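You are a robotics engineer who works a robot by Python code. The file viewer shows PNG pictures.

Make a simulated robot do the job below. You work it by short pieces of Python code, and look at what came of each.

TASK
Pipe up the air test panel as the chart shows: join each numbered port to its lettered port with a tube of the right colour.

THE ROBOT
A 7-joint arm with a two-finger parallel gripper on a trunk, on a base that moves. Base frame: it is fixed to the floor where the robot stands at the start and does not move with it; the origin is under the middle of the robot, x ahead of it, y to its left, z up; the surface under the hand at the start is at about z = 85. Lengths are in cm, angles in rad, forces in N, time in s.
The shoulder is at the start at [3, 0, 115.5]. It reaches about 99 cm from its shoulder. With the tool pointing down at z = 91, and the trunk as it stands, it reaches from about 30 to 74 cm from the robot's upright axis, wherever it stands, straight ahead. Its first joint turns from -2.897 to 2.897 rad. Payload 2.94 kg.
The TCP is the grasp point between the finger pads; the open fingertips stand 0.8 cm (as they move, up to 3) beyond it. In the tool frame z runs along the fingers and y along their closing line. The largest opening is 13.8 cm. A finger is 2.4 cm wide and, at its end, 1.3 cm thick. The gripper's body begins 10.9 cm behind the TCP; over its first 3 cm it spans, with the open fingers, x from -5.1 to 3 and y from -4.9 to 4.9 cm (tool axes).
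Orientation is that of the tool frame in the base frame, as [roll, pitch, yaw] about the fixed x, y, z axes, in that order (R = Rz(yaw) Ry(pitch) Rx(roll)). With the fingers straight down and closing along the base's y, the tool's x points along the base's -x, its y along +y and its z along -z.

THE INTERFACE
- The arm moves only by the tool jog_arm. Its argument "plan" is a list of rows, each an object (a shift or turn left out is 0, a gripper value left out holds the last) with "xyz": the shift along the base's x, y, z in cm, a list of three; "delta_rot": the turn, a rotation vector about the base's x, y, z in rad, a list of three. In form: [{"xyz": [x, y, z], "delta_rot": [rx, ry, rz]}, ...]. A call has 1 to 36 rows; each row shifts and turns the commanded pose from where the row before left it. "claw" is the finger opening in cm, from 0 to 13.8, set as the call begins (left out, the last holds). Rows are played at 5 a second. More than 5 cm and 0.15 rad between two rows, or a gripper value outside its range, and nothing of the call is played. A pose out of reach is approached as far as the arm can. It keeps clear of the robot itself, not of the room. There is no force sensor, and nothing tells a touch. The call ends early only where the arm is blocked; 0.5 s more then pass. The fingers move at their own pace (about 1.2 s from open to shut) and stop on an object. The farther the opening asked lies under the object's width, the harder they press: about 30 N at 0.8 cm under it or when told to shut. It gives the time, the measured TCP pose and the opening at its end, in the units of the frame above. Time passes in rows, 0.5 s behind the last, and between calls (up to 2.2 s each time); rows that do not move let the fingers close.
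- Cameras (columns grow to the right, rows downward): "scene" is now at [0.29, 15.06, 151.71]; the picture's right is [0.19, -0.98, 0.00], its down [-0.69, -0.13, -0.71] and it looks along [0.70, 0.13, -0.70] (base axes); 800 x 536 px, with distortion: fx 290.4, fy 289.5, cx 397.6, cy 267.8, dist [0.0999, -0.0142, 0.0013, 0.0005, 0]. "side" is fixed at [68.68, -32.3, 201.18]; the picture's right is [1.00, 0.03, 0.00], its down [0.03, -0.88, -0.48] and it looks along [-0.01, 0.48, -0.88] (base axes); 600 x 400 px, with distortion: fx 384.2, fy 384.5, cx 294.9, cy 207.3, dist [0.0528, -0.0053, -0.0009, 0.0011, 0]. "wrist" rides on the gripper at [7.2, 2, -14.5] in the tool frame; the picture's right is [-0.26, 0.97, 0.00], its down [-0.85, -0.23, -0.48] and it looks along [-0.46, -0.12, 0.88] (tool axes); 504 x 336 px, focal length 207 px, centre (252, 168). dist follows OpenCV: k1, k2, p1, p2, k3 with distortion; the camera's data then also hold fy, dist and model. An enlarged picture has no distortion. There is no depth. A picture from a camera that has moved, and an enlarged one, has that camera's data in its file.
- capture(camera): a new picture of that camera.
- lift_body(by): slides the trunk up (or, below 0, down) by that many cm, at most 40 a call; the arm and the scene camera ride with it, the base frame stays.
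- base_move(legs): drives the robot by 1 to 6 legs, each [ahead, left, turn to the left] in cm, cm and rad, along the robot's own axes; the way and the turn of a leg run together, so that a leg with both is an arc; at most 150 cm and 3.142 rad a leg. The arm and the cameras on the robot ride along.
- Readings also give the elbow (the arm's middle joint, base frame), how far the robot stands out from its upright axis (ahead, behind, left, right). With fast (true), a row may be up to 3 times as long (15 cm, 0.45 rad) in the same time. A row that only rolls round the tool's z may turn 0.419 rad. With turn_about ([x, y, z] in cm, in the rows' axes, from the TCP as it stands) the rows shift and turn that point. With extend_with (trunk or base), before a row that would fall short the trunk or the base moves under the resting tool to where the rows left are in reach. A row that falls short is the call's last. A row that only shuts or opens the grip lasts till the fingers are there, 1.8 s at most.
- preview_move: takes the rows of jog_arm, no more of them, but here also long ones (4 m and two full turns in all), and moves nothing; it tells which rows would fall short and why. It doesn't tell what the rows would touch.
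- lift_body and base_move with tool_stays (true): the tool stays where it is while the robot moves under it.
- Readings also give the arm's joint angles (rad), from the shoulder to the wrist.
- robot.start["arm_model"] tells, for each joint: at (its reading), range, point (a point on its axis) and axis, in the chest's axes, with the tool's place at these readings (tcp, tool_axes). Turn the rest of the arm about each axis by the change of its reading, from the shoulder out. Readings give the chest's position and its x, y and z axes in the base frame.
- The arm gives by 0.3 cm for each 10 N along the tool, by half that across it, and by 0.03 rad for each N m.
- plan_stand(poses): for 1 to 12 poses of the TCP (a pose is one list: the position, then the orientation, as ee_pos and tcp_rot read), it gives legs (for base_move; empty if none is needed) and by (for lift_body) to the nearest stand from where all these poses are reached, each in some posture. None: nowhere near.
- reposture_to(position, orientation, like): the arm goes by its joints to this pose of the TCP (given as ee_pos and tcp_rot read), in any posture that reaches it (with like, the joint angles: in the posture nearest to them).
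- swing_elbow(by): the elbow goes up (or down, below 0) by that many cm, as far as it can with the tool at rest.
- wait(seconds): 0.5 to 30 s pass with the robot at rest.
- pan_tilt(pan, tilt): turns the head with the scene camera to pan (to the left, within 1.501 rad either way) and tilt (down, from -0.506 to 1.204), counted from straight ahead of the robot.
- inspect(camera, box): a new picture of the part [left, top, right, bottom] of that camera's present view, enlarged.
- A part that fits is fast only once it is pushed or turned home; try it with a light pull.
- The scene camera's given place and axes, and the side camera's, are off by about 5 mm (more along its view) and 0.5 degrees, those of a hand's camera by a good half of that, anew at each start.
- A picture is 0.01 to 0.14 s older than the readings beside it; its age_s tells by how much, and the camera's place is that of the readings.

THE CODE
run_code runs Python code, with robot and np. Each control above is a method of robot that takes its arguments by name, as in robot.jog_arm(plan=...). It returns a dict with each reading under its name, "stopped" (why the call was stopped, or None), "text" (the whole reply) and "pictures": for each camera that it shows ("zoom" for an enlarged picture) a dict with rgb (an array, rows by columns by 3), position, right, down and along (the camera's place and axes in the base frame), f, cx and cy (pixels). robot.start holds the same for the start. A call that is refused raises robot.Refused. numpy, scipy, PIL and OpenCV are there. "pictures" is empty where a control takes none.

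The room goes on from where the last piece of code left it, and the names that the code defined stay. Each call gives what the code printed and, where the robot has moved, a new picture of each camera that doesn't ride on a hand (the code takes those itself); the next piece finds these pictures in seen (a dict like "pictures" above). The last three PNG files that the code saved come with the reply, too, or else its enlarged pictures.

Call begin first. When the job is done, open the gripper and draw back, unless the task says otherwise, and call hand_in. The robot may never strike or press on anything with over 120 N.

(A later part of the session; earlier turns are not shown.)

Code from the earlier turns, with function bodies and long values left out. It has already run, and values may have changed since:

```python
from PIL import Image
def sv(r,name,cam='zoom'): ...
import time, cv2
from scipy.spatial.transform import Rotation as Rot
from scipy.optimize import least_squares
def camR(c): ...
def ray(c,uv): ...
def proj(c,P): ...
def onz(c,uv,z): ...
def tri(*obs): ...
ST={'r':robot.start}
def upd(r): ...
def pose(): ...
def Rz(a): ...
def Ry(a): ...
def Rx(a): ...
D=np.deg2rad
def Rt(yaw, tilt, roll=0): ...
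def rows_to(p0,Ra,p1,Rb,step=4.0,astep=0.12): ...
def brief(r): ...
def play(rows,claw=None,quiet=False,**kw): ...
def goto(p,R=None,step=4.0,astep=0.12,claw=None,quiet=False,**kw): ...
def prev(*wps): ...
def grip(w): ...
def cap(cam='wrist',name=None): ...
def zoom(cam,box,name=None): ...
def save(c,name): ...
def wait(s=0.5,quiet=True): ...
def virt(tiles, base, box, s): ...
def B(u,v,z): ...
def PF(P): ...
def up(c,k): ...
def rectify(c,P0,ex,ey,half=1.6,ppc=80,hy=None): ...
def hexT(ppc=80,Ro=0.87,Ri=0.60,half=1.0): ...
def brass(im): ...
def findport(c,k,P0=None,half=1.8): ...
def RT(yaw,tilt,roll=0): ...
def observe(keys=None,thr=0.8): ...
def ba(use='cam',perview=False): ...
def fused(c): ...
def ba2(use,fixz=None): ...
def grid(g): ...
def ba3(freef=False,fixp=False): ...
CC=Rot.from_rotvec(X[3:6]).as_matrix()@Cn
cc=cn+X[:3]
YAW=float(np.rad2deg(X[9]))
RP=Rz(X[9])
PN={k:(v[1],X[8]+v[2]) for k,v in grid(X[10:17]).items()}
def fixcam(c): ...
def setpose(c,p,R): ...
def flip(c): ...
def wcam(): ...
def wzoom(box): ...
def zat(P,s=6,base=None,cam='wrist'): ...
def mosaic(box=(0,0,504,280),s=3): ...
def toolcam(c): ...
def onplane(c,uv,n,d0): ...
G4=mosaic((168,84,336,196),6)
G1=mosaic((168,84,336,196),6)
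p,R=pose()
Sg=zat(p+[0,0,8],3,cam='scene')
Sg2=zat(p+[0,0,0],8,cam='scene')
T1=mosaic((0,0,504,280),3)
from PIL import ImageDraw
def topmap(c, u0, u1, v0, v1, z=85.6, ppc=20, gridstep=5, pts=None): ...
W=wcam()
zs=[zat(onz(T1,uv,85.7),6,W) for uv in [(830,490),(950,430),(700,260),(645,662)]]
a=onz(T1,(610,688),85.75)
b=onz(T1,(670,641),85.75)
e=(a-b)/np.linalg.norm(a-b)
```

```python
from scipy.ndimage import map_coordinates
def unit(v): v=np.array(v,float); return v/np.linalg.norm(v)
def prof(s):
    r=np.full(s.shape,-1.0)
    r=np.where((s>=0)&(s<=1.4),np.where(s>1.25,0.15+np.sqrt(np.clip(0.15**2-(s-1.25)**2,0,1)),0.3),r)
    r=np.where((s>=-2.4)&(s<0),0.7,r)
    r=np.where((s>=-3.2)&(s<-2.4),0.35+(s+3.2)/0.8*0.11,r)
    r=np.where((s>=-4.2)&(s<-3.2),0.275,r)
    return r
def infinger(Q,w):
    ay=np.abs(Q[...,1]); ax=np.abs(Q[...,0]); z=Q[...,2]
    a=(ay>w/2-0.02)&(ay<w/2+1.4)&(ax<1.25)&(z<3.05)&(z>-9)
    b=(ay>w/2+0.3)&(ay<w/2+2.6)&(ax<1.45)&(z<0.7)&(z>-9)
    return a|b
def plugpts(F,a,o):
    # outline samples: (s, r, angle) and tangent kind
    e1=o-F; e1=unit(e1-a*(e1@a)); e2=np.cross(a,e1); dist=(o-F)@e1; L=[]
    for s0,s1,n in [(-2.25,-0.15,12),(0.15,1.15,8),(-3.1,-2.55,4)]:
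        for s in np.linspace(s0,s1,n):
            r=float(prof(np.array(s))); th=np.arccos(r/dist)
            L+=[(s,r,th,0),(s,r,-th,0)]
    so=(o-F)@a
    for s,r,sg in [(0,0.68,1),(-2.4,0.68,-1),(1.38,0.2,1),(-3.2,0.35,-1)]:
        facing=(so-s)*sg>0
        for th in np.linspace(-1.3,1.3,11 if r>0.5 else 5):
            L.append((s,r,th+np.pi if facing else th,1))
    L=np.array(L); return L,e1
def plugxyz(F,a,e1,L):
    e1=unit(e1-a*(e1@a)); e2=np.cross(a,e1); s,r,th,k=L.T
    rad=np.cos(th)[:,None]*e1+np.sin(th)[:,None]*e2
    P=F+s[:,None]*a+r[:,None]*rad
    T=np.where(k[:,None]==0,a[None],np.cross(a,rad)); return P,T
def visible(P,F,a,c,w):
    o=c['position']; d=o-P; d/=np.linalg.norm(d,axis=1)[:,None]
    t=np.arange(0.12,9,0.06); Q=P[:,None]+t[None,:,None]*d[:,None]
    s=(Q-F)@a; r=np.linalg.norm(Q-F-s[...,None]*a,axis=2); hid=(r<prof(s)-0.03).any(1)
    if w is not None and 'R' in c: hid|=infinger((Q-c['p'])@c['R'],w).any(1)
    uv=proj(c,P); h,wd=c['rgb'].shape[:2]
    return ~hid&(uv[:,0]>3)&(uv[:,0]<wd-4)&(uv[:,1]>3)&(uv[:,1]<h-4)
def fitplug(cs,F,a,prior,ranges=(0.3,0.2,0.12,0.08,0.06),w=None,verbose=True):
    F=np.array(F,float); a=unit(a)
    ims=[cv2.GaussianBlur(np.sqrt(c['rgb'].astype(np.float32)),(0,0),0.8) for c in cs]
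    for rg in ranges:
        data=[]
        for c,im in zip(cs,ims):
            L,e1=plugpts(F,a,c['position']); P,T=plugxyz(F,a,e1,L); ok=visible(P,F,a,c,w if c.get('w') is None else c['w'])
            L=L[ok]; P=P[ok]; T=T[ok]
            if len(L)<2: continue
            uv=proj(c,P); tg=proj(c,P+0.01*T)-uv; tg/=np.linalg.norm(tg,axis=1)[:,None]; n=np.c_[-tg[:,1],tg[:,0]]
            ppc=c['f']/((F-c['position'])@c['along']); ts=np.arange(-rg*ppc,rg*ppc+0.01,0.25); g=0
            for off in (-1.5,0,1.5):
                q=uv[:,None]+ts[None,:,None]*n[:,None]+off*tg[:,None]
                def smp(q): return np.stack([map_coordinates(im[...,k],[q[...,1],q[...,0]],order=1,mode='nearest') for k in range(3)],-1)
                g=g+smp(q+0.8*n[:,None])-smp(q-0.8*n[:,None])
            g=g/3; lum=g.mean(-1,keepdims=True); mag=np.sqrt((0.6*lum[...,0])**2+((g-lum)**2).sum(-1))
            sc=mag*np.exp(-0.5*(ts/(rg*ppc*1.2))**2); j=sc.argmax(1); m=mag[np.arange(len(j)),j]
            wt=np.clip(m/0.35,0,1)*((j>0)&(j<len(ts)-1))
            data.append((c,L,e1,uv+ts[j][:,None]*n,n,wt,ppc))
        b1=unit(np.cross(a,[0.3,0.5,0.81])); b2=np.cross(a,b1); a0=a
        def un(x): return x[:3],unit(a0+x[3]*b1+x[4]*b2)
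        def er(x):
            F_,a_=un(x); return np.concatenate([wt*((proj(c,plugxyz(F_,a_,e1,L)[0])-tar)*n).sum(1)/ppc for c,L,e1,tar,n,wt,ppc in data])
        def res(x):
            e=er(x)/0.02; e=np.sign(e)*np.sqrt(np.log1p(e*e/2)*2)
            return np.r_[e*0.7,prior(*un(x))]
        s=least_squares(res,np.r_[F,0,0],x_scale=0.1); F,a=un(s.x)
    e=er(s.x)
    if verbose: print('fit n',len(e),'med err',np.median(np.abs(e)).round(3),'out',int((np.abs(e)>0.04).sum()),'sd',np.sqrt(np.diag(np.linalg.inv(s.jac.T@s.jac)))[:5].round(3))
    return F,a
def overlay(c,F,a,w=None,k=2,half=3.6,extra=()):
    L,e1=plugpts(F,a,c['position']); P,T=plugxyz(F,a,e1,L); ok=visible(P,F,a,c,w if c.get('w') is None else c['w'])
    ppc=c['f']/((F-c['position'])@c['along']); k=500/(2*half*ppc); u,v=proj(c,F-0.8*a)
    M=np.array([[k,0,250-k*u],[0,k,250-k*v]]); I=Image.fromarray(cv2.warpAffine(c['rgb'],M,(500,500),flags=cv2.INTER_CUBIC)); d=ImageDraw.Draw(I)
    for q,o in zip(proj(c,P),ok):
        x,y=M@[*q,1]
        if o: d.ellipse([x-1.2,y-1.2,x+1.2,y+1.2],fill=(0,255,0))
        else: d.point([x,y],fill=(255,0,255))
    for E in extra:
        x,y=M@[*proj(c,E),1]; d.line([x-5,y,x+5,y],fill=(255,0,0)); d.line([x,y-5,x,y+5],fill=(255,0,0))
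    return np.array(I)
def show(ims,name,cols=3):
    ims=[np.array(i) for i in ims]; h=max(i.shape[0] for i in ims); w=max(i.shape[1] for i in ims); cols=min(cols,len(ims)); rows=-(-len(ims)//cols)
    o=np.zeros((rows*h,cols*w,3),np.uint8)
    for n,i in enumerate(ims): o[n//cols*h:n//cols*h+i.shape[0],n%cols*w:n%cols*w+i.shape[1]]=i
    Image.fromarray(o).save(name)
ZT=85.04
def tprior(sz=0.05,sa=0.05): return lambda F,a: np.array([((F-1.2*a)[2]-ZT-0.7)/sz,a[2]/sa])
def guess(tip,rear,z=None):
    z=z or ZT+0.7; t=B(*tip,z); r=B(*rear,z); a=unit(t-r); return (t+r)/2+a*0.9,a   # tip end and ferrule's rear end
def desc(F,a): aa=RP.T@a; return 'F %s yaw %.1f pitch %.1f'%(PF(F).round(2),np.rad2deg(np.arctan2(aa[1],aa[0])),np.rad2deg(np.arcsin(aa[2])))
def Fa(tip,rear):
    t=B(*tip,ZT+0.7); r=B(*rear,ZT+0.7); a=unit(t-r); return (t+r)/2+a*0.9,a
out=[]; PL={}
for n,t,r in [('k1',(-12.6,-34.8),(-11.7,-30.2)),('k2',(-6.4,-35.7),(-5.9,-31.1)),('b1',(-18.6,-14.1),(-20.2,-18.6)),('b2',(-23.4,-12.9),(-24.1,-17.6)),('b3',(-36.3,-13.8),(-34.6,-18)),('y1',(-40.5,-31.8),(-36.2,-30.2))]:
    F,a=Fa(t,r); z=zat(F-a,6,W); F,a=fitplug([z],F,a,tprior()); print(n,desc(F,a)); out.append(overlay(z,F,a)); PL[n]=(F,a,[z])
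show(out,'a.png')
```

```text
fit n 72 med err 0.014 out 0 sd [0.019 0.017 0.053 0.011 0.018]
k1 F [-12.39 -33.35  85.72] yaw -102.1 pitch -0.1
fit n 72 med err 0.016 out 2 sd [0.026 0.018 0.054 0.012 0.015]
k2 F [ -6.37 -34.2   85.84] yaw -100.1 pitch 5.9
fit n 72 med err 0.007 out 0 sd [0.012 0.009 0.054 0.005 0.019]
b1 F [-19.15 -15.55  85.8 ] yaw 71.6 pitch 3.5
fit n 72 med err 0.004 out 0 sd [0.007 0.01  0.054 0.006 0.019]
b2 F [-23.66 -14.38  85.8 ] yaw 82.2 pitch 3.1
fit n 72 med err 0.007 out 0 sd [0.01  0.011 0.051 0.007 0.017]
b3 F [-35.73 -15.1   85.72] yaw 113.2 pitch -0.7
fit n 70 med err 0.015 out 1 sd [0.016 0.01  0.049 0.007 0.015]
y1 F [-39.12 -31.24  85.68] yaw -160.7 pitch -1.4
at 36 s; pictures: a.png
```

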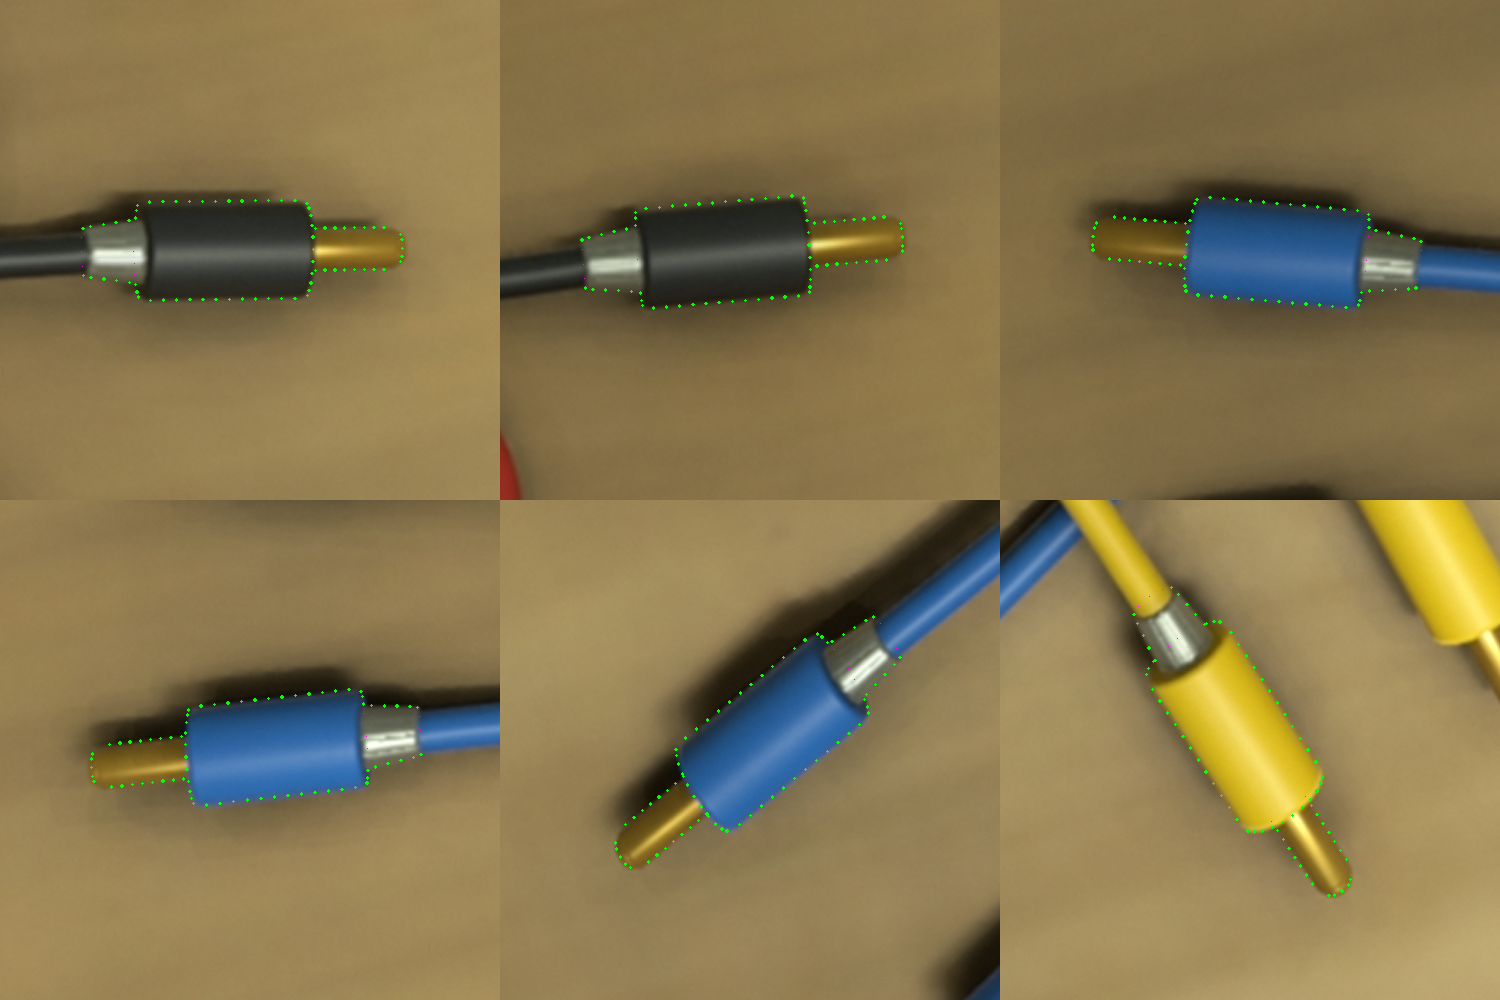

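```python
def rpose():
    r=ST['r']; cp=np.array(r['chest position']); ax=np.array(r['chest axes']); return cp[:2],np.arctan2(ax[0][1],ax[0][0])
def base_to(u,v,head=0,**kw):
    xy,h=rpose(); d=B(u,v,0)[:2]-xy; dh=D(YAW+head)-h; legs=[]
    if abs(dh)>0.02: legs.append([0,0,float(dh)]); h+=dh
    legs.append([float(d@[np.cos(h),np.sin(h)]),float(d@[-np.sin(h),np.cos(h)]),0])
    r=upd(robot.base_move(legs=legs,**kw)); brief(r); xy,h=rpose(); print('base at',PF([*xy,0])[:2],np.rad2deg(h)-YAW); return r
def pnp(keys=None,thr=0.8,verbose=True,W=None):
    # tool pose from the ports, with the readings as a weak prior
    W=W or wcam(); obs={}
    for k in keys or ['A','B','C','D','E','F','G','H','M','P','1','2','3','4','5','6','7','8','9','10']:
        P0=B(0,*PN[k]); u,v=proj(W,P0)
        if not(12<u<492 and 10<v<255): continue
        z=zat(P0,6,W); P,s,im=findport(z,k)
        if s>thr:
            q=camR(W)@(P-W['position']); obs[k]=q[:2]/q[2]
    def un(x): return W['p']+x[:3],Rot.from_rotvec(x[3:]).as_matrix()@W['R']
    def res(x):
        p,R=un(x); out=list(x[:3]/0.1)+list(x[3:]/0.0012)
        for k,m in obs.items():
            q=CC@R.T@(B(0,*PN[k])-p-R@cc); out+=list((q[:2]/q[2]-m)/0.0004)
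        return np.array(out)
    s=least_squares(res,np.zeros(6),loss='soft_l1'); p,R=un(s.x)
    if verbose: print('pnp',list(obs),'d(uvz)',(s.x[:3]@RP).round(3),'mrad',(s.x[3:]*1000).round(1),'rms',np.sqrt(np.mean(s.fun[6:]**2)).round(2) if obs else None)
    return p,R,len(obs)
goto(B(-28,-24,128),RT(0,10))
base_to(-75,-13)
goto(B(-14,-8,121),RT(0,22)); wait(0.7,False); pnp()
r=upd(robot.pan_tilt(pan=0.0,tilt=0.75))
Image.new('RGB',(8,8)).save('a.png')
```

```text
t 37.3 p [50.35, -4.32, 128.43] rot [3.139, 0.172, 3.013] g 13.81 q [-0.258, 0.133, -0.393, 1.426, 0.052, 1.419, -0.003] el [11.23, 0.7, 151.03]  
t 39.7 p [54.49, 1.84, 128.21] rot [-3.14, 0.17, 2.89] g 13.81 q [-0.257, 0.136, -0.394, 1.422, 0.054, 1.422, -0.005] el [16.27, 11.83, 150.72]  
base at [-75.003 -13.019] -0.06807063997418528
t 41.0 p [66.24, 9.51, 121.2] rot [3.138, 0.384, 3.01] g 13.81 q [-0.34, 0.284, -0.304, 1.477, 0.073, 1.011, 0.042] el [21.3, 13.86, 149.1]  
t 41.7 p [66.27, 9.51, 121.18] rot [3.136, 0.386, 3.013] g 13.81 q [-0.339, 0.281, -0.304, 1.482, 0.075, 1.005, 0.038] el [21.11, 13.79, 149.3]  
pnp ['A', 'C', 'D', 'E', 'F', 'G', 'H', 'M', 'P', '1', '2', '3', '4', '5', '6', '7', '8', '9', '10'] d(uvz) [ 0.015 -0.062  0.011] mrad [-0.2 -0.6  0.2] rms 0.27
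at 43 s; pictures: scene, side, a.png
```

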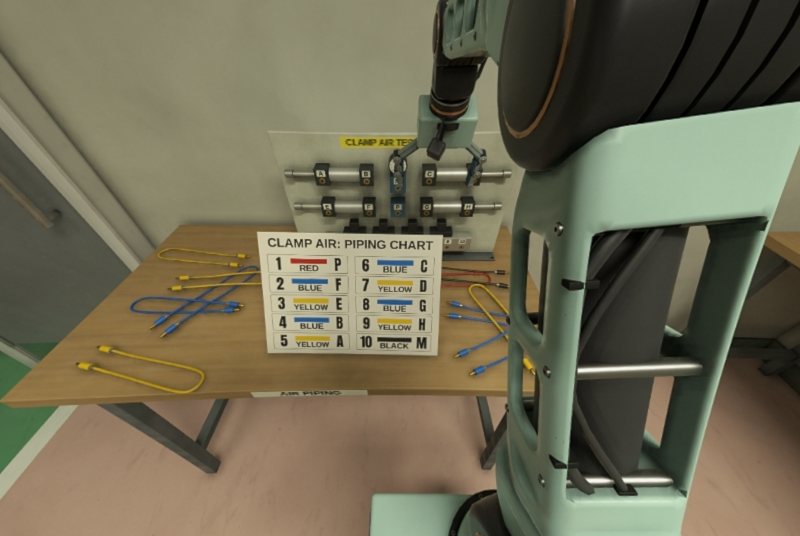

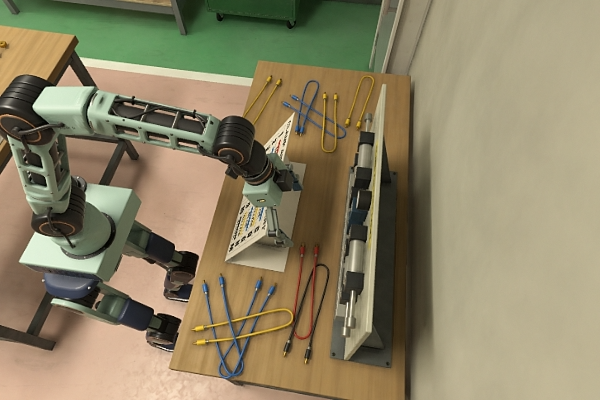

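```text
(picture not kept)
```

```python
def boxpts(x0,x1,y0,y1,z0,z1,st=1.0):
    g=[np.linspace(a,b,max(2,int(np.ceil((b-a)/st))+1)) for a,b in ((x0,x1),(y0,y1),(z0,z1))]
    return np.stack(np.meshgrid(*g),-1).reshape(-1,3)
def toolpts(w):
    th=np.linspace(0,2*np.pi,16,endpoint=False)
    return {'tip':boxpts(-1.2,1.2,-w/2-1.3,w/2+1.3,0,3),'fing':boxpts(-1.45,1.45,-max(w/2+2.8,4.6),max(w/2+2.8,4.6),-11,-3),'fing2':boxpts(-1.4,1.4,-w/2-2.4,w/2+2.4,-3,0.6),
     'body':np.r_[boxpts(-3,3,-4.9,4.9,-19,-10.9),boxpts(-5.1,-3,-3,3,-17,-10.9)],'cam':np.r_[boxpts(6.3,10.3,-0.5,4.5,-18,-14),boxpts(3,7,0,3,-20,-16)],
     'wrist':np.array([[r*np.cos(t),r*np.sin(t),z] for t in th for z,r in [(-20,4.2),(-22,4.5),(-24,6),(-27,6.5),(-30,6),(-33,4)]])}
def sdbox(Q,lo,hi):
    d=np.maximum(np.array(lo)-Q,Q-np.array(hi)); return np.linalg.norm(np.maximum(d,0),axis=1)+np.minimum(d.max(1),0)
CH=np.array([[-36.6,85],[-21.0,111.7],[-20.6,111.4],[-24,104],[-16.8,85]])
def sdpoly(q,Pn):
    d=np.full(len(q),1e9); ins=np.zeros(len(q),bool)
    for A,Bb in zip(Pn,np.roll(Pn,-1,0)):
        e=Bb-A; t=np.clip((q-A)@e/(e@e),0,1); d=np.minimum(d,np.linalg.norm(q-A-t[:,None]*e,axis=1))
        if e[1]!=0: ins^=((A[1]>q[:,1])!=(Bb[1]>q[:,1]))&(q[:,0]<e[0]*(q[:,1]-A[1])/e[1]+A[0])
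    return np.where(ins,-d,d)
PLUGGED=set()
def obst(Q):
    d2=sdpoly(Q[:,[0,2]],CH); dv=np.maximum(-10.5-Q[:,1],Q[:,1]-32.6)
    o={'chart':np.hypot(np.maximum(d2,0),np.maximum(dv,0))+np.minimum(np.maximum(d2,dv),0),'table':Q[:,2]-ZT,
       'panel':np.minimum.reduce([sdbox(Q,[5,-33.2,85],[14,33.2,125.5]),sdbox(Q,[0,-23.2,85],[6,23.2,122]),sdbox(Q,[1.3,-33.5,101.5],[6,33.5,117]),sdbox(Q,[0,-33,85],[14,33,85.8])])}
    if PLUGGED: o['plugs']=np.minimum.reduce([sdbox(Q,[-3.2,PN[k][0]-.7,PN[k][1]-.7],[0,PN[k][0]+.7,PN[k][1]+.7]) for k in PLUGGED])
    return o
def clear(wps,w=None,start=None,lim=3.0):
    p0,Ra=start or pose(); w=w if w is not None else ST['r']['grip_width']; TP=toolpts(w); worst={}
    for n,(p,R) in enumerate(wps):
        rv=Rot.from_matrix(R@Ra.T).as_rotvec(); m=int(max(2,np.linalg.norm(p-p0)/1.0,np.linalg.norm(rv)/0.05))
        for t in np.linspace(0,1,m+1)[1:]:
            pp=p0+(p-p0)*t; RR=Rot.from_rotvec(rv*t).as_matrix()@Ra
            for part,pts in TP.items():
                for ob,d in obst(PF(pp+pts@RR.T)).items():
                    key=(part,ob); dm=d.min()
                    if dm<lim and dm<worst.get(key,(9,))[0]: worst[key]=(round(float(dm),2),n)
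        p0,Ra=np.array(p,float),R
    print('clear:',{a+'-'+b:v for (a,b),v in worst.items()}); return min([v[0] for v in worst.values()]+[9])
def path(wps,step=4.0,astep=0.12,claw=None,quiet=False,check=0.0,**kw):
    wps=[(np.array(p,float),R) for p,R in wps]
    if check is not None and clear(wps,claw)<check: raise RuntimeError('too close')
    p0,Ra=pose(); rows=[]
    for p,R in wps: rows+=rows_to(p0,Ra,p,R,step,astep); p0,Ra=p,R
    r=play(rows,claw,quiet,**kw)
    if r['stopped']: raise RuntimeError('stopped: %s'%r['stopped'])
    return r
def fpose():
    W=wcam(); return W['p'],W['R']
def settle(p,R,tol=0.06,n=4,verbose=True):
    for i in range(n+1):
        p0,Ra=fpose(); e=p-p0; rv=Rot.from_matrix(R@Ra.T).as_rotvec()
        if verbose: print(' err uvz',(e@RP).round(2),'mrad',(rv*1000).round(0),end=';')
        if i==n or (np.linalg.norm(e)<tol and np.linalg.norm(rv)<0.006): break
        play(rows_to(p0,Ra,p,R,1,0.05)+[{'xyz':[0,0,0]}],quiet=True)
    if verbose: print()
TILT=20
AT0=np.array([-np.cos(D(TILT)),0,np.sin(D(TILT))]); NT0=np.array([-np.sin(D(TILT)),0,-np.cos(D(TILT))])
FT0=np.array([1.2,0,3.0])+0.58*NT0+2.5*AT0
def frame(a,roll=0):
    a=unit(a); l=unit(np.cross([0,0,1],a)); M=np.c_[a,l,np.cross(a,l)]; return M@Rx(D(roll))
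def toolfor(F,a,Ft=FT0,at=AT0,roll=0):
    at=unit(at); l=unit(np.array([0,1,0])-at*at[1]); R=frame(a,roll)@np.c_[at,l,np.cross(at,l)].T
    return F-R@Ft,R
print(FT0)
F,a,zs=PL['k1']; a=unit([a[0],a[1],0]); p,R=toolfor(F,a)
wps=[(B(-14,-30,121),RT(-40,20)),(p+[0,0,20],R),(p+[0,0,5],R)]
prev(*wps); path(wps,claw=3.6); settle(p+[0,0,5],R)
z=zat(F-a,6); F2,a2=fitplug([z],F,a,tprior()); print(desc(F2,a2))
F3,a3=fitplug([z]+zs,F,a,tprior(1,1)); print(desc(F3,a3))
show([overlay(z,F3,a3),overlay(zs[0],F3,a3),flip(wcam())['rgb']],'a.png')
```

```text
[-1.348  0.     3.31 ]
every row is in reach
clear: {}
t 47.2 p [65.61, -13.05, 92.82] rot [-3.139, 0.346, 1.241] g 3.58 q [-0.204, 1.045, -0.66, 1.18, 0.244, 1.054, 1.482] el [40.59, 12.64, 131.39]  
 err uvz [ 0.06 -0.22  0.52] mrad [-3. -1. -3.]; err uvz [-0.07 -0.04 -0.01] mrad [-6. -1. -4.]; err uvz [-0.05  0.12 -0.15] mrad [ 4. -0.  4.]; err uvz [ 0.11  0.   -0.08] mrad [ 5.  0. -5.]; err uvz [-0.1   0.12 -0.08] mrad [-4. -0.  3.];
fit n 64 med err 0.009 out 5 sd [0.017 0.033 0.045 0.004 0.014]
F [-12.41 -33.45  85.61] yaw -99.2 pitch -3.8
fit n 134 med err 0.014 out 12 sd [0.005 0.009 0.014 0.004 0.008]
F [-12.38 -33.33  85.73] yaw -99.6 pitch -5.4
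at 49 s; pictures: scene, side, a.png
```

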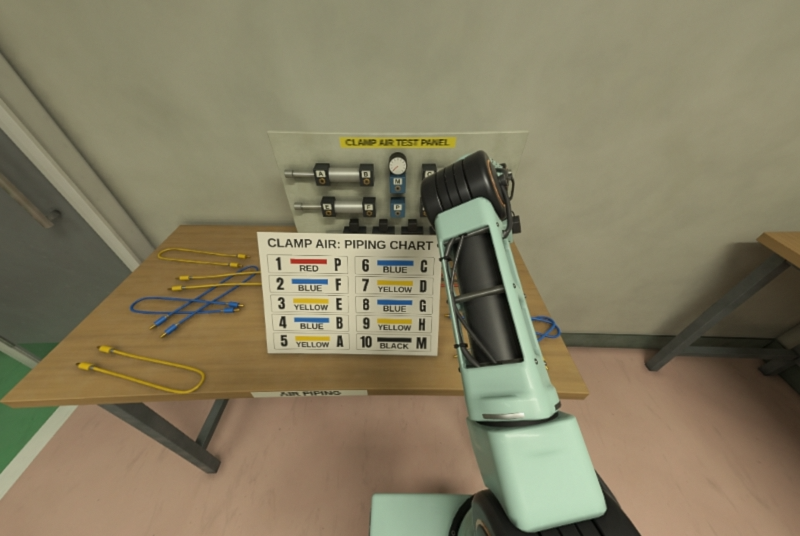

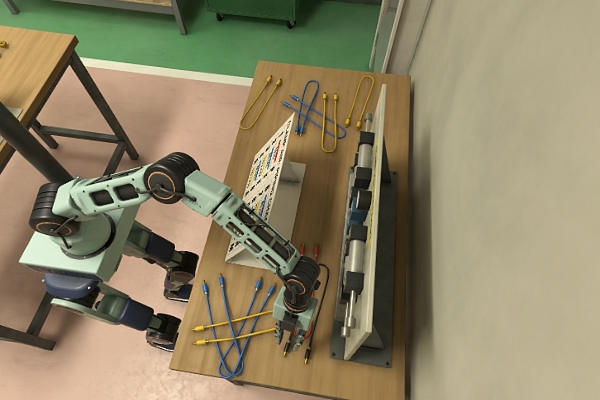

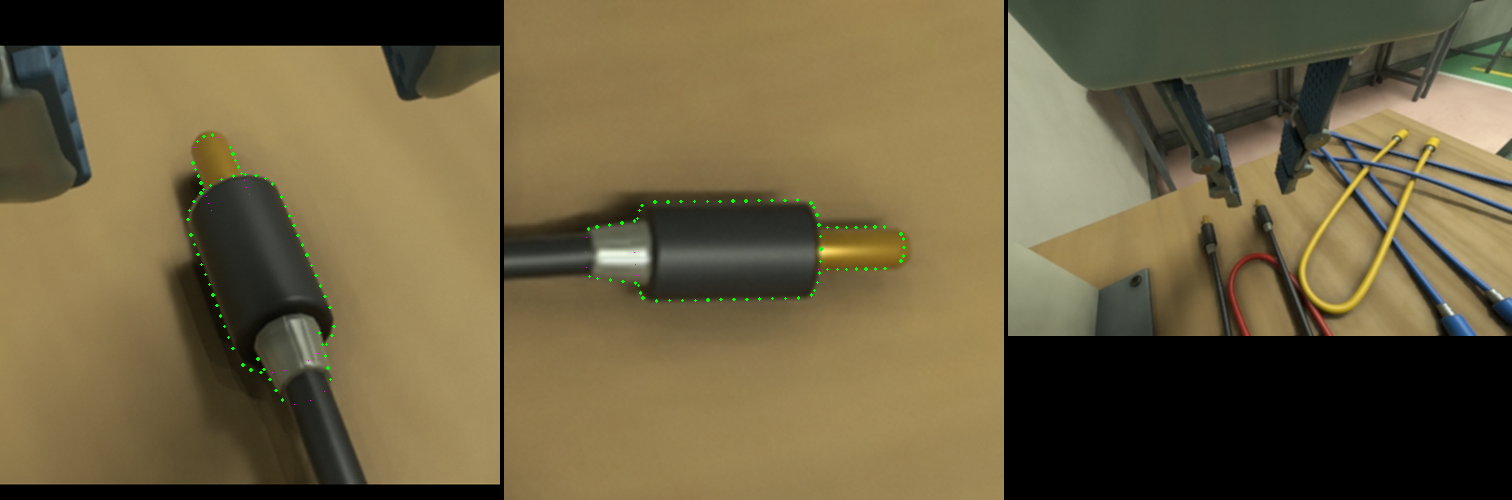

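```python
PL['k1']=(F3,a3,[z]+zs)
def mv(d,n=1,hold=0,**kw): return play([{'xyz':[float(x) for x in RP@np.array(d,float)/n]}]*n+[{'xyz':[0,0,0]}]*hold,quiet=True,**kw)
p0,Ra=fpose(); tot=np.zeros(3)
for d in [(0,0,0),(0,0,0),(0.05,0,0),(0.05,0,0),(0.05,0,0),(0.05,0,0),(-0.05,0,0),(-0.05,0,0),(-0.05,0,0),(-0.05,0,0),(0,0,0.1),(0,0,0.1),(0,0,-0.1),(0,0,-0.1),(0,0.1,0),(0,0.1,0),(0,-0.1,0),(0,-0.1,0),(0,0,1),(0,0,-1)]:
    r=mv(d); tot+=d; p1,R1=fpose(); print(r['time_s'],tot.round(2),((p1-p0)@RP).round(2),(Rot.from_matrix(R1@Ra.T).as_rotvec()*1000).round(0),r['joint angles'],r['chest position'][2])
Image.new('RGB',(8,8)).save('a.png')
```

```text
49.7 [0. 0. 0.] [-0.02  0.01 -0.02] [ 0. -0. -0.] [-0.199, 1.042, -0.661, 1.168, 0.244, 1.068, 1.485] 115.63
50.0 [0. 0. 0.] [-0.03  0.01 -0.02] [ 0. -0. -0.] [-0.199, 1.04, -0.661, 1.168, 0.244, 1.068, 1.485] 115.63
50.3 [0.05 0.   0.  ] [-0.03  0.01 -0.02] [ 0. -0. -0.] [-0.199, 1.04, -0.661, 1.168, 0.244, 1.068, 1.485] 115.63
50.8 [0.1 0.  0. ] [ 0.07  0.19 -0.01] [ 1.  1. -0.] [-0.197, 1.042, -0.661, 1.162, 0.244, 1.073, 1.485] 115.63
51.3 [0.15 0.   0.  ] [0.21 0.15 0.04] [ 0.  0. -1.] [-0.195, 1.044, -0.661, 1.155, 0.244, 1.077, 1.485] 115.63
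51.9 [0.2 0.  0. ] [0.15 0.01 0.08] [ 1.  0. -2.] [-0.194, 1.045, -0.661, 1.155, 0.244, 1.075, 1.484] 115.63
52.3 [0.15 0.   0.  ] [0.14 0.06 0.08] [-0.  1. -0.] [-0.195, 1.044, -0.661, 1.157, 0.244, 1.075, 1.485] 115.63
52.8 [0.1 0.  0. ] [ 0.05  0.05 -0.04] [-1. -1. -0.] [-0.197, 1.044, -0.661, 1.162, 0.244, 1.07, 1.485] 115.63
53.1 [0.05 0.   0.  ] [ 0.05  0.07 -0.03] [-0. -1. -0.] [-0.197, 1.044, -0.661, 1.162, 0.244, 1.07, 1.485] 115.63
53.5 [0. 0. 0.] [0.13 0.17 0.07] [-0.  0. -1.] [-0.197, 1.042, -0.661, 1.162, 0.244, 1.073, 1.485] 115.63
54.1 [0.  0.  0.1] [ 0.   -0.02  0.15] [-0.  1. -0.] [-0.195, 1.04, -0.661, 1.161, 0.244, 1.075, 1.484] 115.63
54.5 [0.  0.  0.2] [ 0.08 -0.04  0.33] [-1.  0. -0.] [-0.195, 1.038, -0.661, 1.161, 0.243, 1.075, 1.484] 115.63
54.9 [0.  0.  0.1] [ 0.15 -0.04  0.16] [-0.  0.  0.] [-0.195, 1.04, -0.661, 1.162, 0.244, 1.075, 1.484] 115.63
55.4 [0. 0. 0.] [0.08 0.05 0.04] [ 1.  1. -0.] [-0.195, 1.042, -0.661, 1.162, 0.244, 1.073, 1.484] 115.63
56.1 [0.  0.1 0. ] [0.03 0.17 0.16] [ 0.  1. -0.] [-0.201, 1.038, -0.661, 1.168, 0.243, 1.072, 1.485] 115.63
56.6 [0.  0.2 0. ] [-0.03  0.29  0.17] [-0. -0. -0.] [-0.202, 1.038, -0.661, 1.168, 0.243, 1.072, 1.487] 115.63
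57.0 [0.  0.1 0. ] [0.   0.16 0.11] [ 0.  0. -1.] [-0.201, 1.038, -0.661, 1.168, 0.243, 1.072, 1.487] 115.63
57.5 [0. 0. 0.] [0.04 0.07 0.19] [ 0.  1. -0.] [-0.197, 1.038, -0.661, 1.166, 0.243, 1.072, 1.484] 115.63
58.1 [0. 0. 1.] [0.05 0.03 1.09] [ 0. -3. -1.] [-0.199, 1.025, -0.665, 1.164, 0.239, 1.086, 1.482] 115.63
58.7 [0. 0. 0.] [-0.01 -0.02  0.11] [ 0.  1. -1.] [-0.195, 1.04, -0.66, 1.164, 0.243, 1.072, 1.484] 115.63
at 59 s; pictures: scene, side, a.png
```

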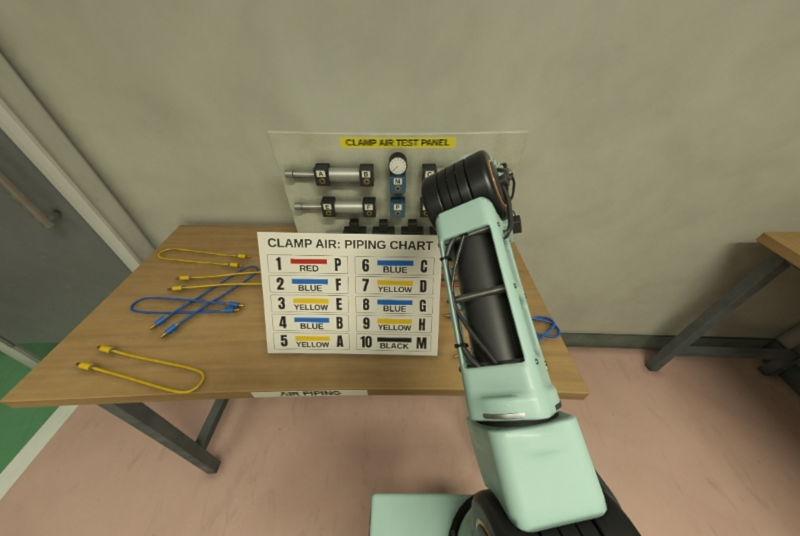

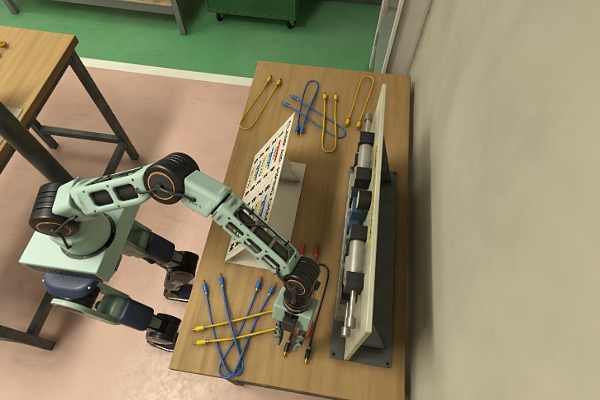

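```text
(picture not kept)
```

```python
def settle(p,R,tol=0.12,n=3,verbose=True,rtol=0.012):
    for i in range(n+1):
        p0,Ra=fpose(); e=p-p0; rv=Rot.from_matrix(R@Ra.T).as_rotvec()
        if verbose: print(' err',(e@RP).round(2),(rv*1000).round(0),end=';')
        if i==n or (np.linalg.norm(e)<tol and np.linalg.norm(rv)<rtol): break
        play(rows_to(p0,Ra,p0+0.85*e,R if np.linalg.norm(rv)>rtol else Ra,1,0.05)+[{'xyz':[0,0,0]}],quiet=True)
    if verbose: print()
def intool(F,a,c): return c['R'].T@(F-c['p']),c['R'].T@a
def tdesc(Ft,at): return 'Ft %s tilt %.1f yaw %.1f'%(np.round(Ft,2),np.rad2deg(np.arctan2(at[2],-at[0])),np.rad2deg(np.arcsin(at[1])))
F,a,zs=PL['k1']; p,R=toolfor(F,a)
path([(p+[0,0,1.5],R)],step=1.5); settle(p+[0,0,1.5],R)
z=zat(F-a,6); z['w']=3.6; F,a=fitplug([z],F,a,tprior(0.1,0.1)); print(desc(F,a),tdesc(*intool(F,a,z)))
o1=overlay(z,F,a)
path([(p+[0,0,0.1],R)],step=0.7); settle(p,R)
z2=zat(F-a,6); z2['w']=3.6; F2,a2=fitplug([z2],F,a,tprior(0.1,0.1)); print(desc(F2,a2),tdesc(*intool(F2,a2,z2)))
show([o1,overlay(z2,F2,a2),zat(F,8,cam='side')['rgb']],'a.png')
```

```text
clear: {'tip-table': (1.85, 0)}
t 59.8 p [65.62, -13.58, 90.02] rot [3.14, 0.26, 1.277] g 3.58 q [-0.134, 1.047, -0.588, 1.21, 0.293, 0.983, 1.389] el [40.76, 10.38, 131.17]  
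 err [-0.06  0.04  0.11] [ 6. -0.  2.]; err [ 0.06 -0.02  0.01] [ 5. -1.  2.];
fit n 64 med err 0.005 out 5 sd [0.025 0.055 0.071 0.004 0.015]
F [-12.38 -33.45  85.56] yaw -99.3 pitch -3.6 Ft [-1.03  0.08  4.95] tilt 18.4 yaw 0.4
clear: {'tip-table': (0.45, 0), 'fing2-table': (2.72, 0)}
t 61.3 p [65.54, -13.53, 88.63] rot [3.141, 0.25, 1.277] g 3.58 q [-0.127, 1.065, -0.576, 1.213, 0.302, 0.962, 1.386] el [40.85, 10.18, 130.55]  
 err [ 0.05 -0.01  0.01] [-5.  1.  2.];
fit n 62 med err 0.006 out 4 sd [0.024 0.051 0.062 0.004 0.014]
F [-12.42 -33.38  85.59] yaw -99.2 pitch -3.8 Ft [-1.38  0.02  3.45] tilt 18.1 yaw 0.5
at 61 s; pictures: scene, side, a.png
```

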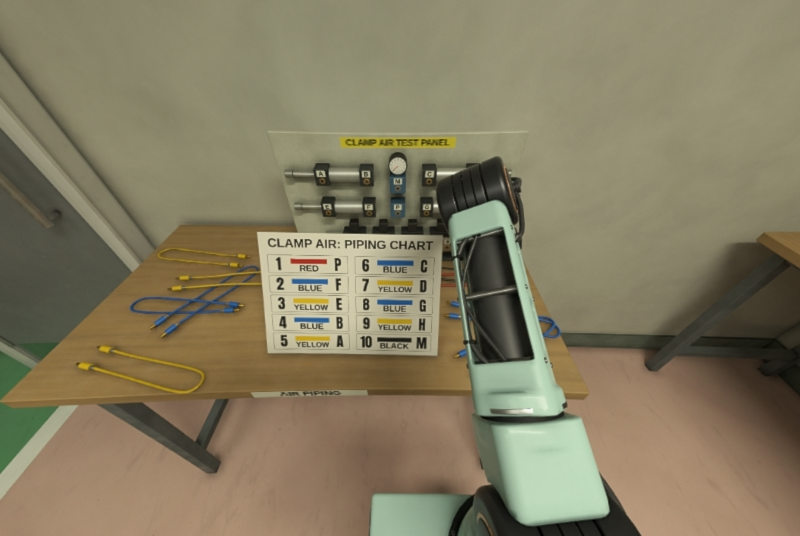

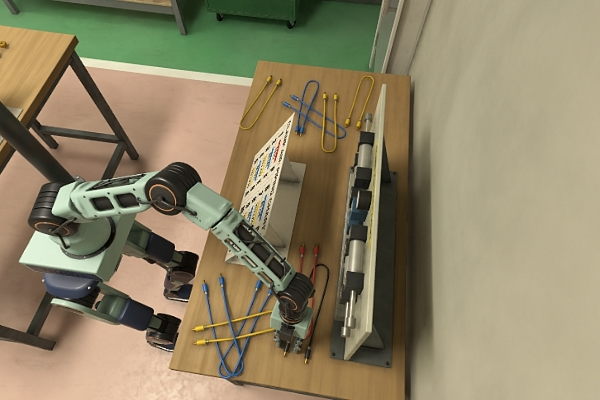

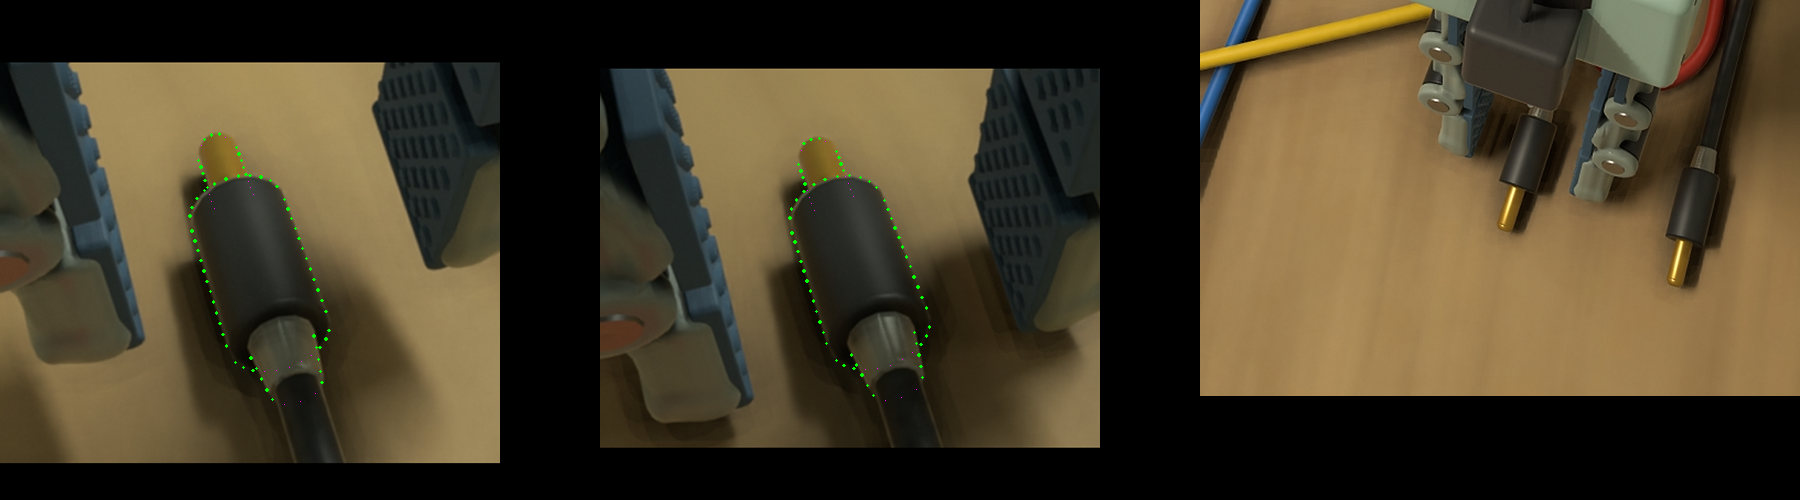

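```python
mv((0,0,-0.1)); r=grip(0)
def inhand(Ft=None,at=None,sx=0.3,ranges=(0.25,0.15,0.1,0.06,0.05)):
    Ft=FT0 if Ft is None else Ft; at=AT0 if at is None else at
    W=wcam(); z=toolcam(zat(W['p']+W['R']@(Ft-0.9*at),6,W)); z['w']=1.36
    pr=lambda F,a: np.array([F[1]/0.03,a[1]/0.008,(F[0]-Ft[0])/sx,(F[2]-Ft[2])/sx,(a[2]-at[2])/0.15])
    F,a=fitplug([z],Ft,at,pr,ranges); print(tdesc(F,a)); return F,a,z
Ft,at,z=inhand(); o1=overlay(z,Ft,at)
mv((0,0,6),3,1); Ft2,at2,z=inhand(Ft,at); brief(ST['r'])
show([o1,overlay(z,Ft2,at2)],'a.png'); save(zoom('side',[170,230,410,390]),'b.png')
```

```text
t 62.3 p [65.54, -13.51, 88.6] rot [-3.141, 0.25, 1.285] g 1.4 q [-0.126, 1.063, -0.574, 1.216, 0.3, 0.958, 1.377] el [41.14, 9.86, 130.45]  
fit n 31 med err 0.008 out 4 sd [0.08  0.02  0.145 0.017 0.022]
Ft [-1.22 -0.    3.27] tilt 26.6 yaw -0.4
fit n 36 med err 0.01 out 3 sd [0.075 0.019 0.131 0.016 0.021]
Ft [-1.19  0.01  3.18] tilt 25.6 yaw -0.7
t 63.5 p [65.3, -13.18, 94.39] rot [-3.141, 0.251, 1.285] g 1.4 q [-0.143, 0.97, -0.6, 1.215, 0.272, 1.049, 1.374] el [39.64, 10.72, 133.57]
at 63 s; pictures: scene, side, a.png, b.png
```

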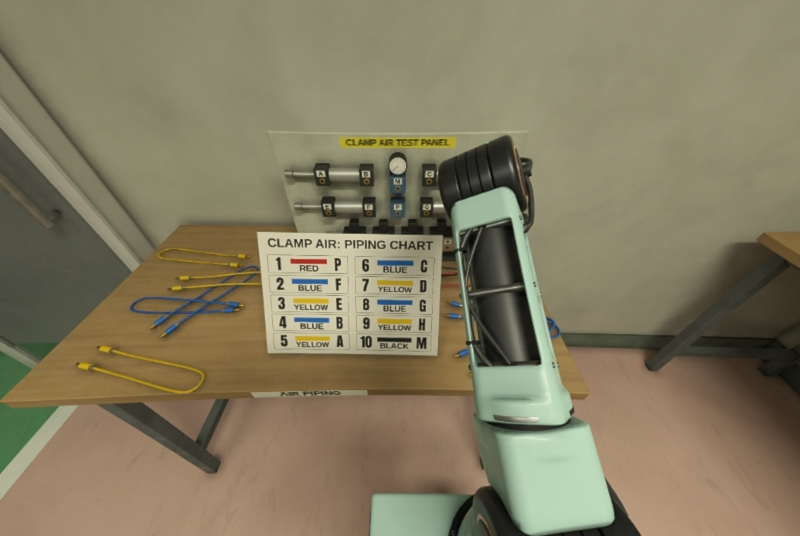

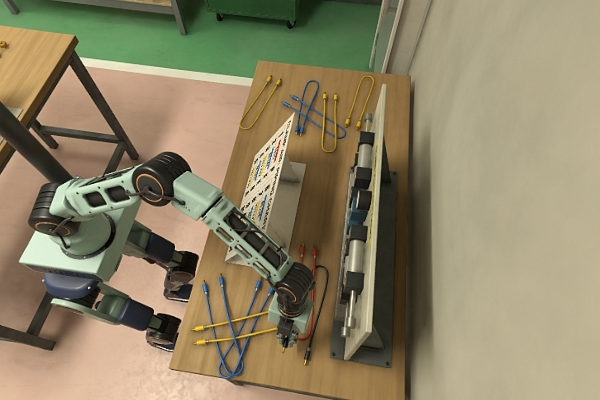

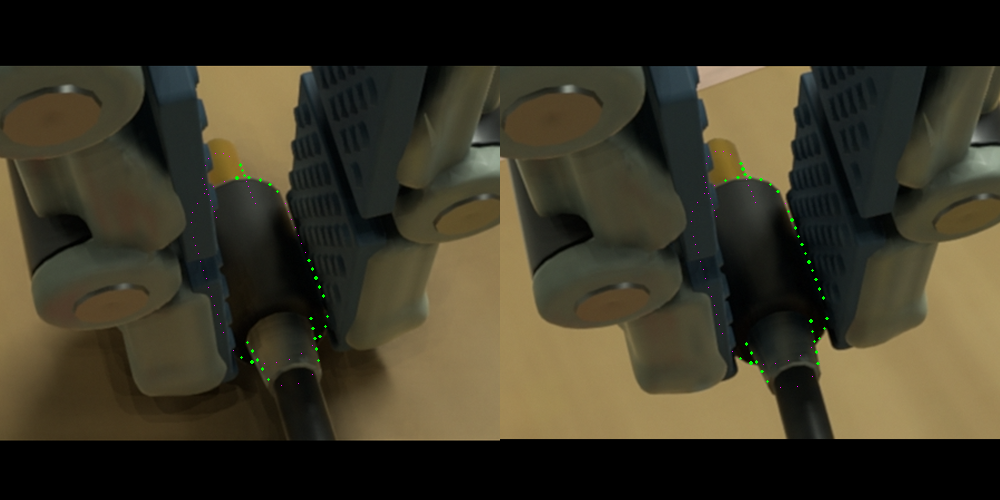

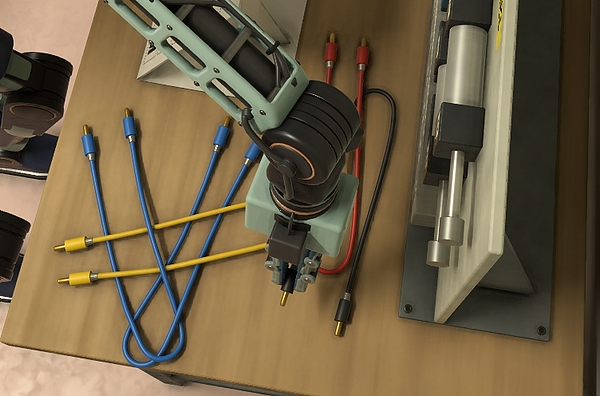

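```python
mv((0,4,12),6,2); brief(ST['r'])
save(zoom('side',[170,200,410,360]),'b.png'); save(up(flip(wcam()),2),'a.png')
```

```text
t 65.2 p [65.8, -9.37, 106.65] rot [-3.141, 0.251, 1.285] g 1.4 q [-0.215, 0.824, -0.642, 1.121, 0.213, 1.292, 1.426] el [36.78, 12.27, 138.14]
at 65 s; pictures: scene, side, b.png, a.png
```

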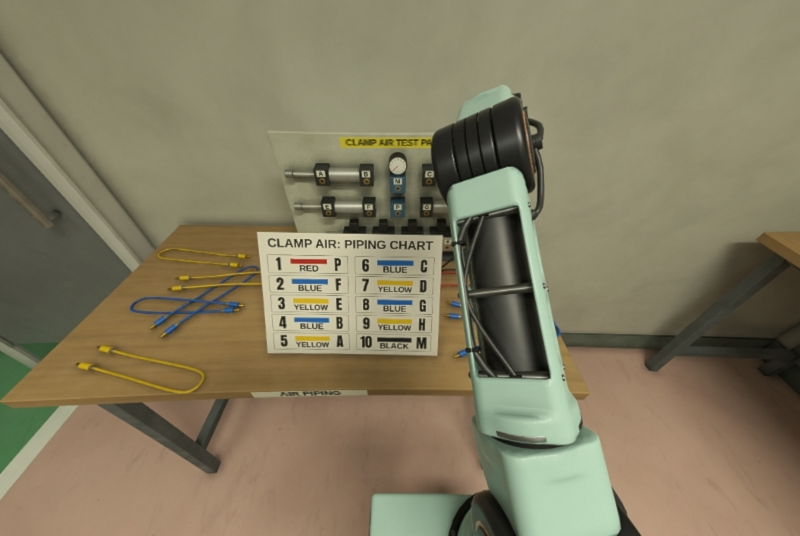

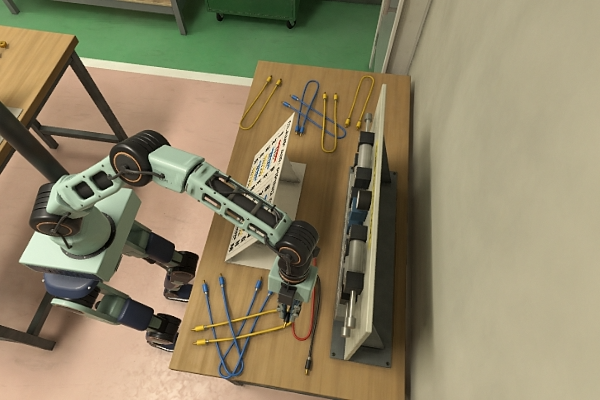

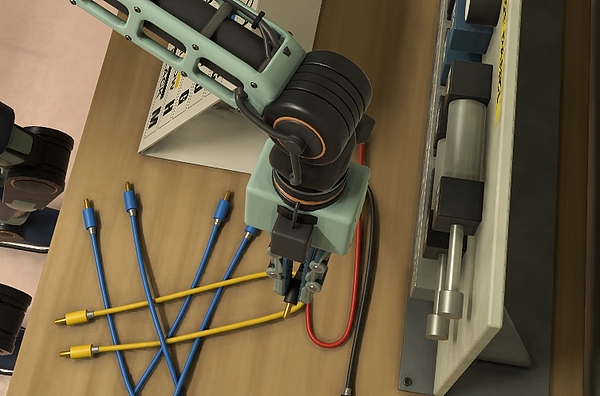

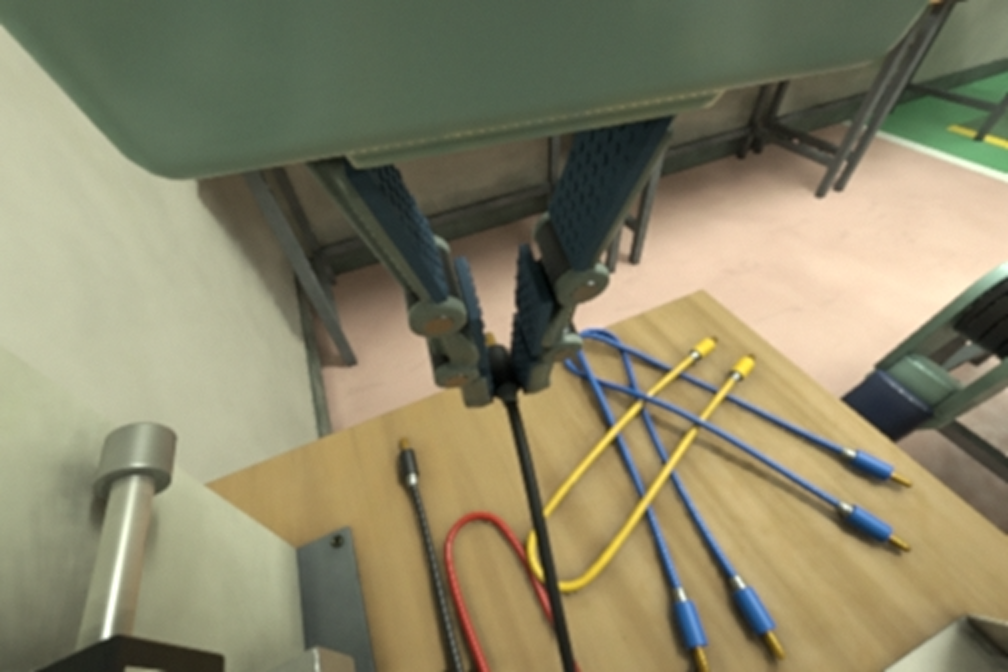

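```python
p,R=pose()
path([(B(-17,-22,119),RT(-55,15))],step=2,astep=0.08)
save(zoom('side',[200,180,410,400]),'b.png'); save(up(flip(wcam()),2),'a.png')
```

```text
clear: {}
t 67.6 p [61.75, -3.88, 118.93] rot [-3.14, 0.262, 2.06] g 1.4 q [-0.344, 0.414, -0.578, 1.379, 0.037, 1.225, 0.775] el [25.44, 13.56, 147.63]
at 68 s; pictures: scene, side, b.png, a.png
```

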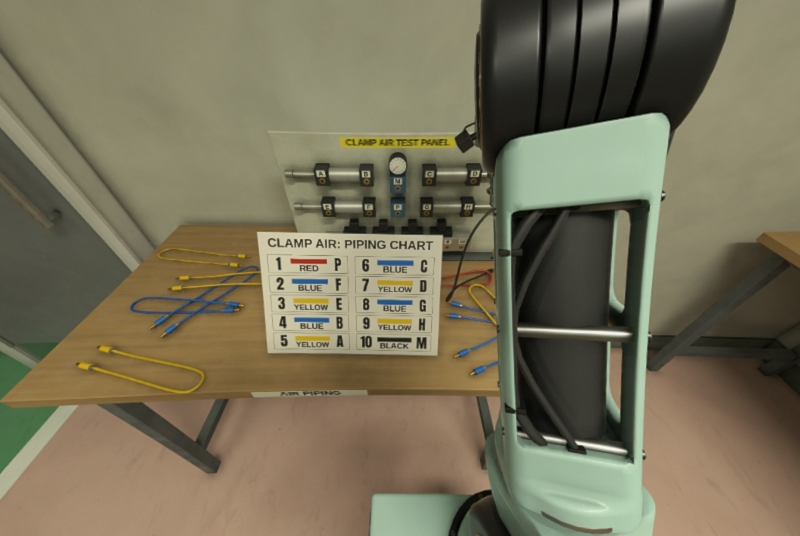

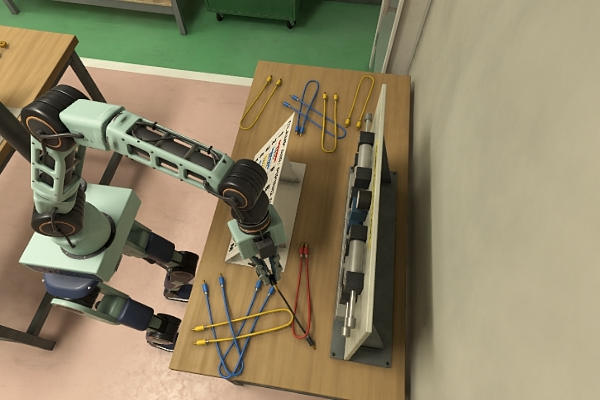

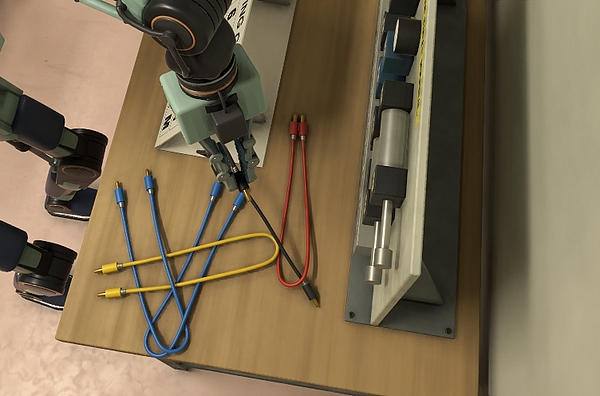

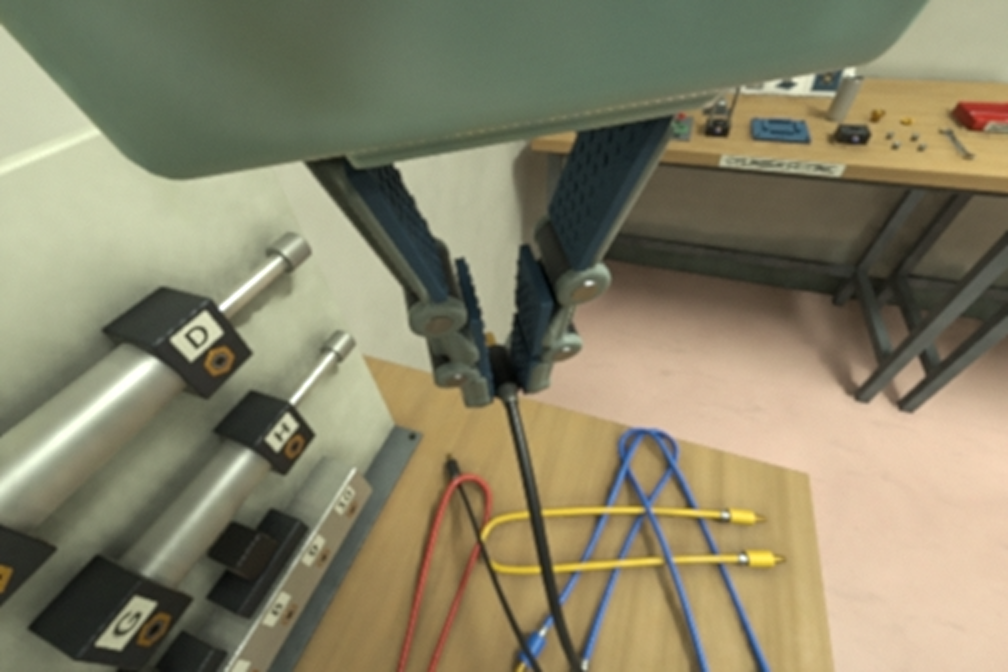

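```python
path([(B(-24,-17,128),RT(-55,15)),(B(-26,-17,138),RT(-55,15))],step=2,astep=0.08); wait(1.5)
save(zoom('side',[150,150,410,400]),'b.png'); save(up(flip(wcam()),2),'a.png'); save(zoom('scene',[350,100,600,400]),'c.png')
```

```text
clear: {}
t 70.6 p [53.4, 2.19, 138.07] rot [-3.137, 0.262, 2.058] g 1.4 q [-0.473, 0.202, -0.567, 1.084, -0.096, 1.721, 0.864] el [18.37, 13.69, 150.31]
at 72 s; pictures: scene, side, b.png, a.png, c.png
```

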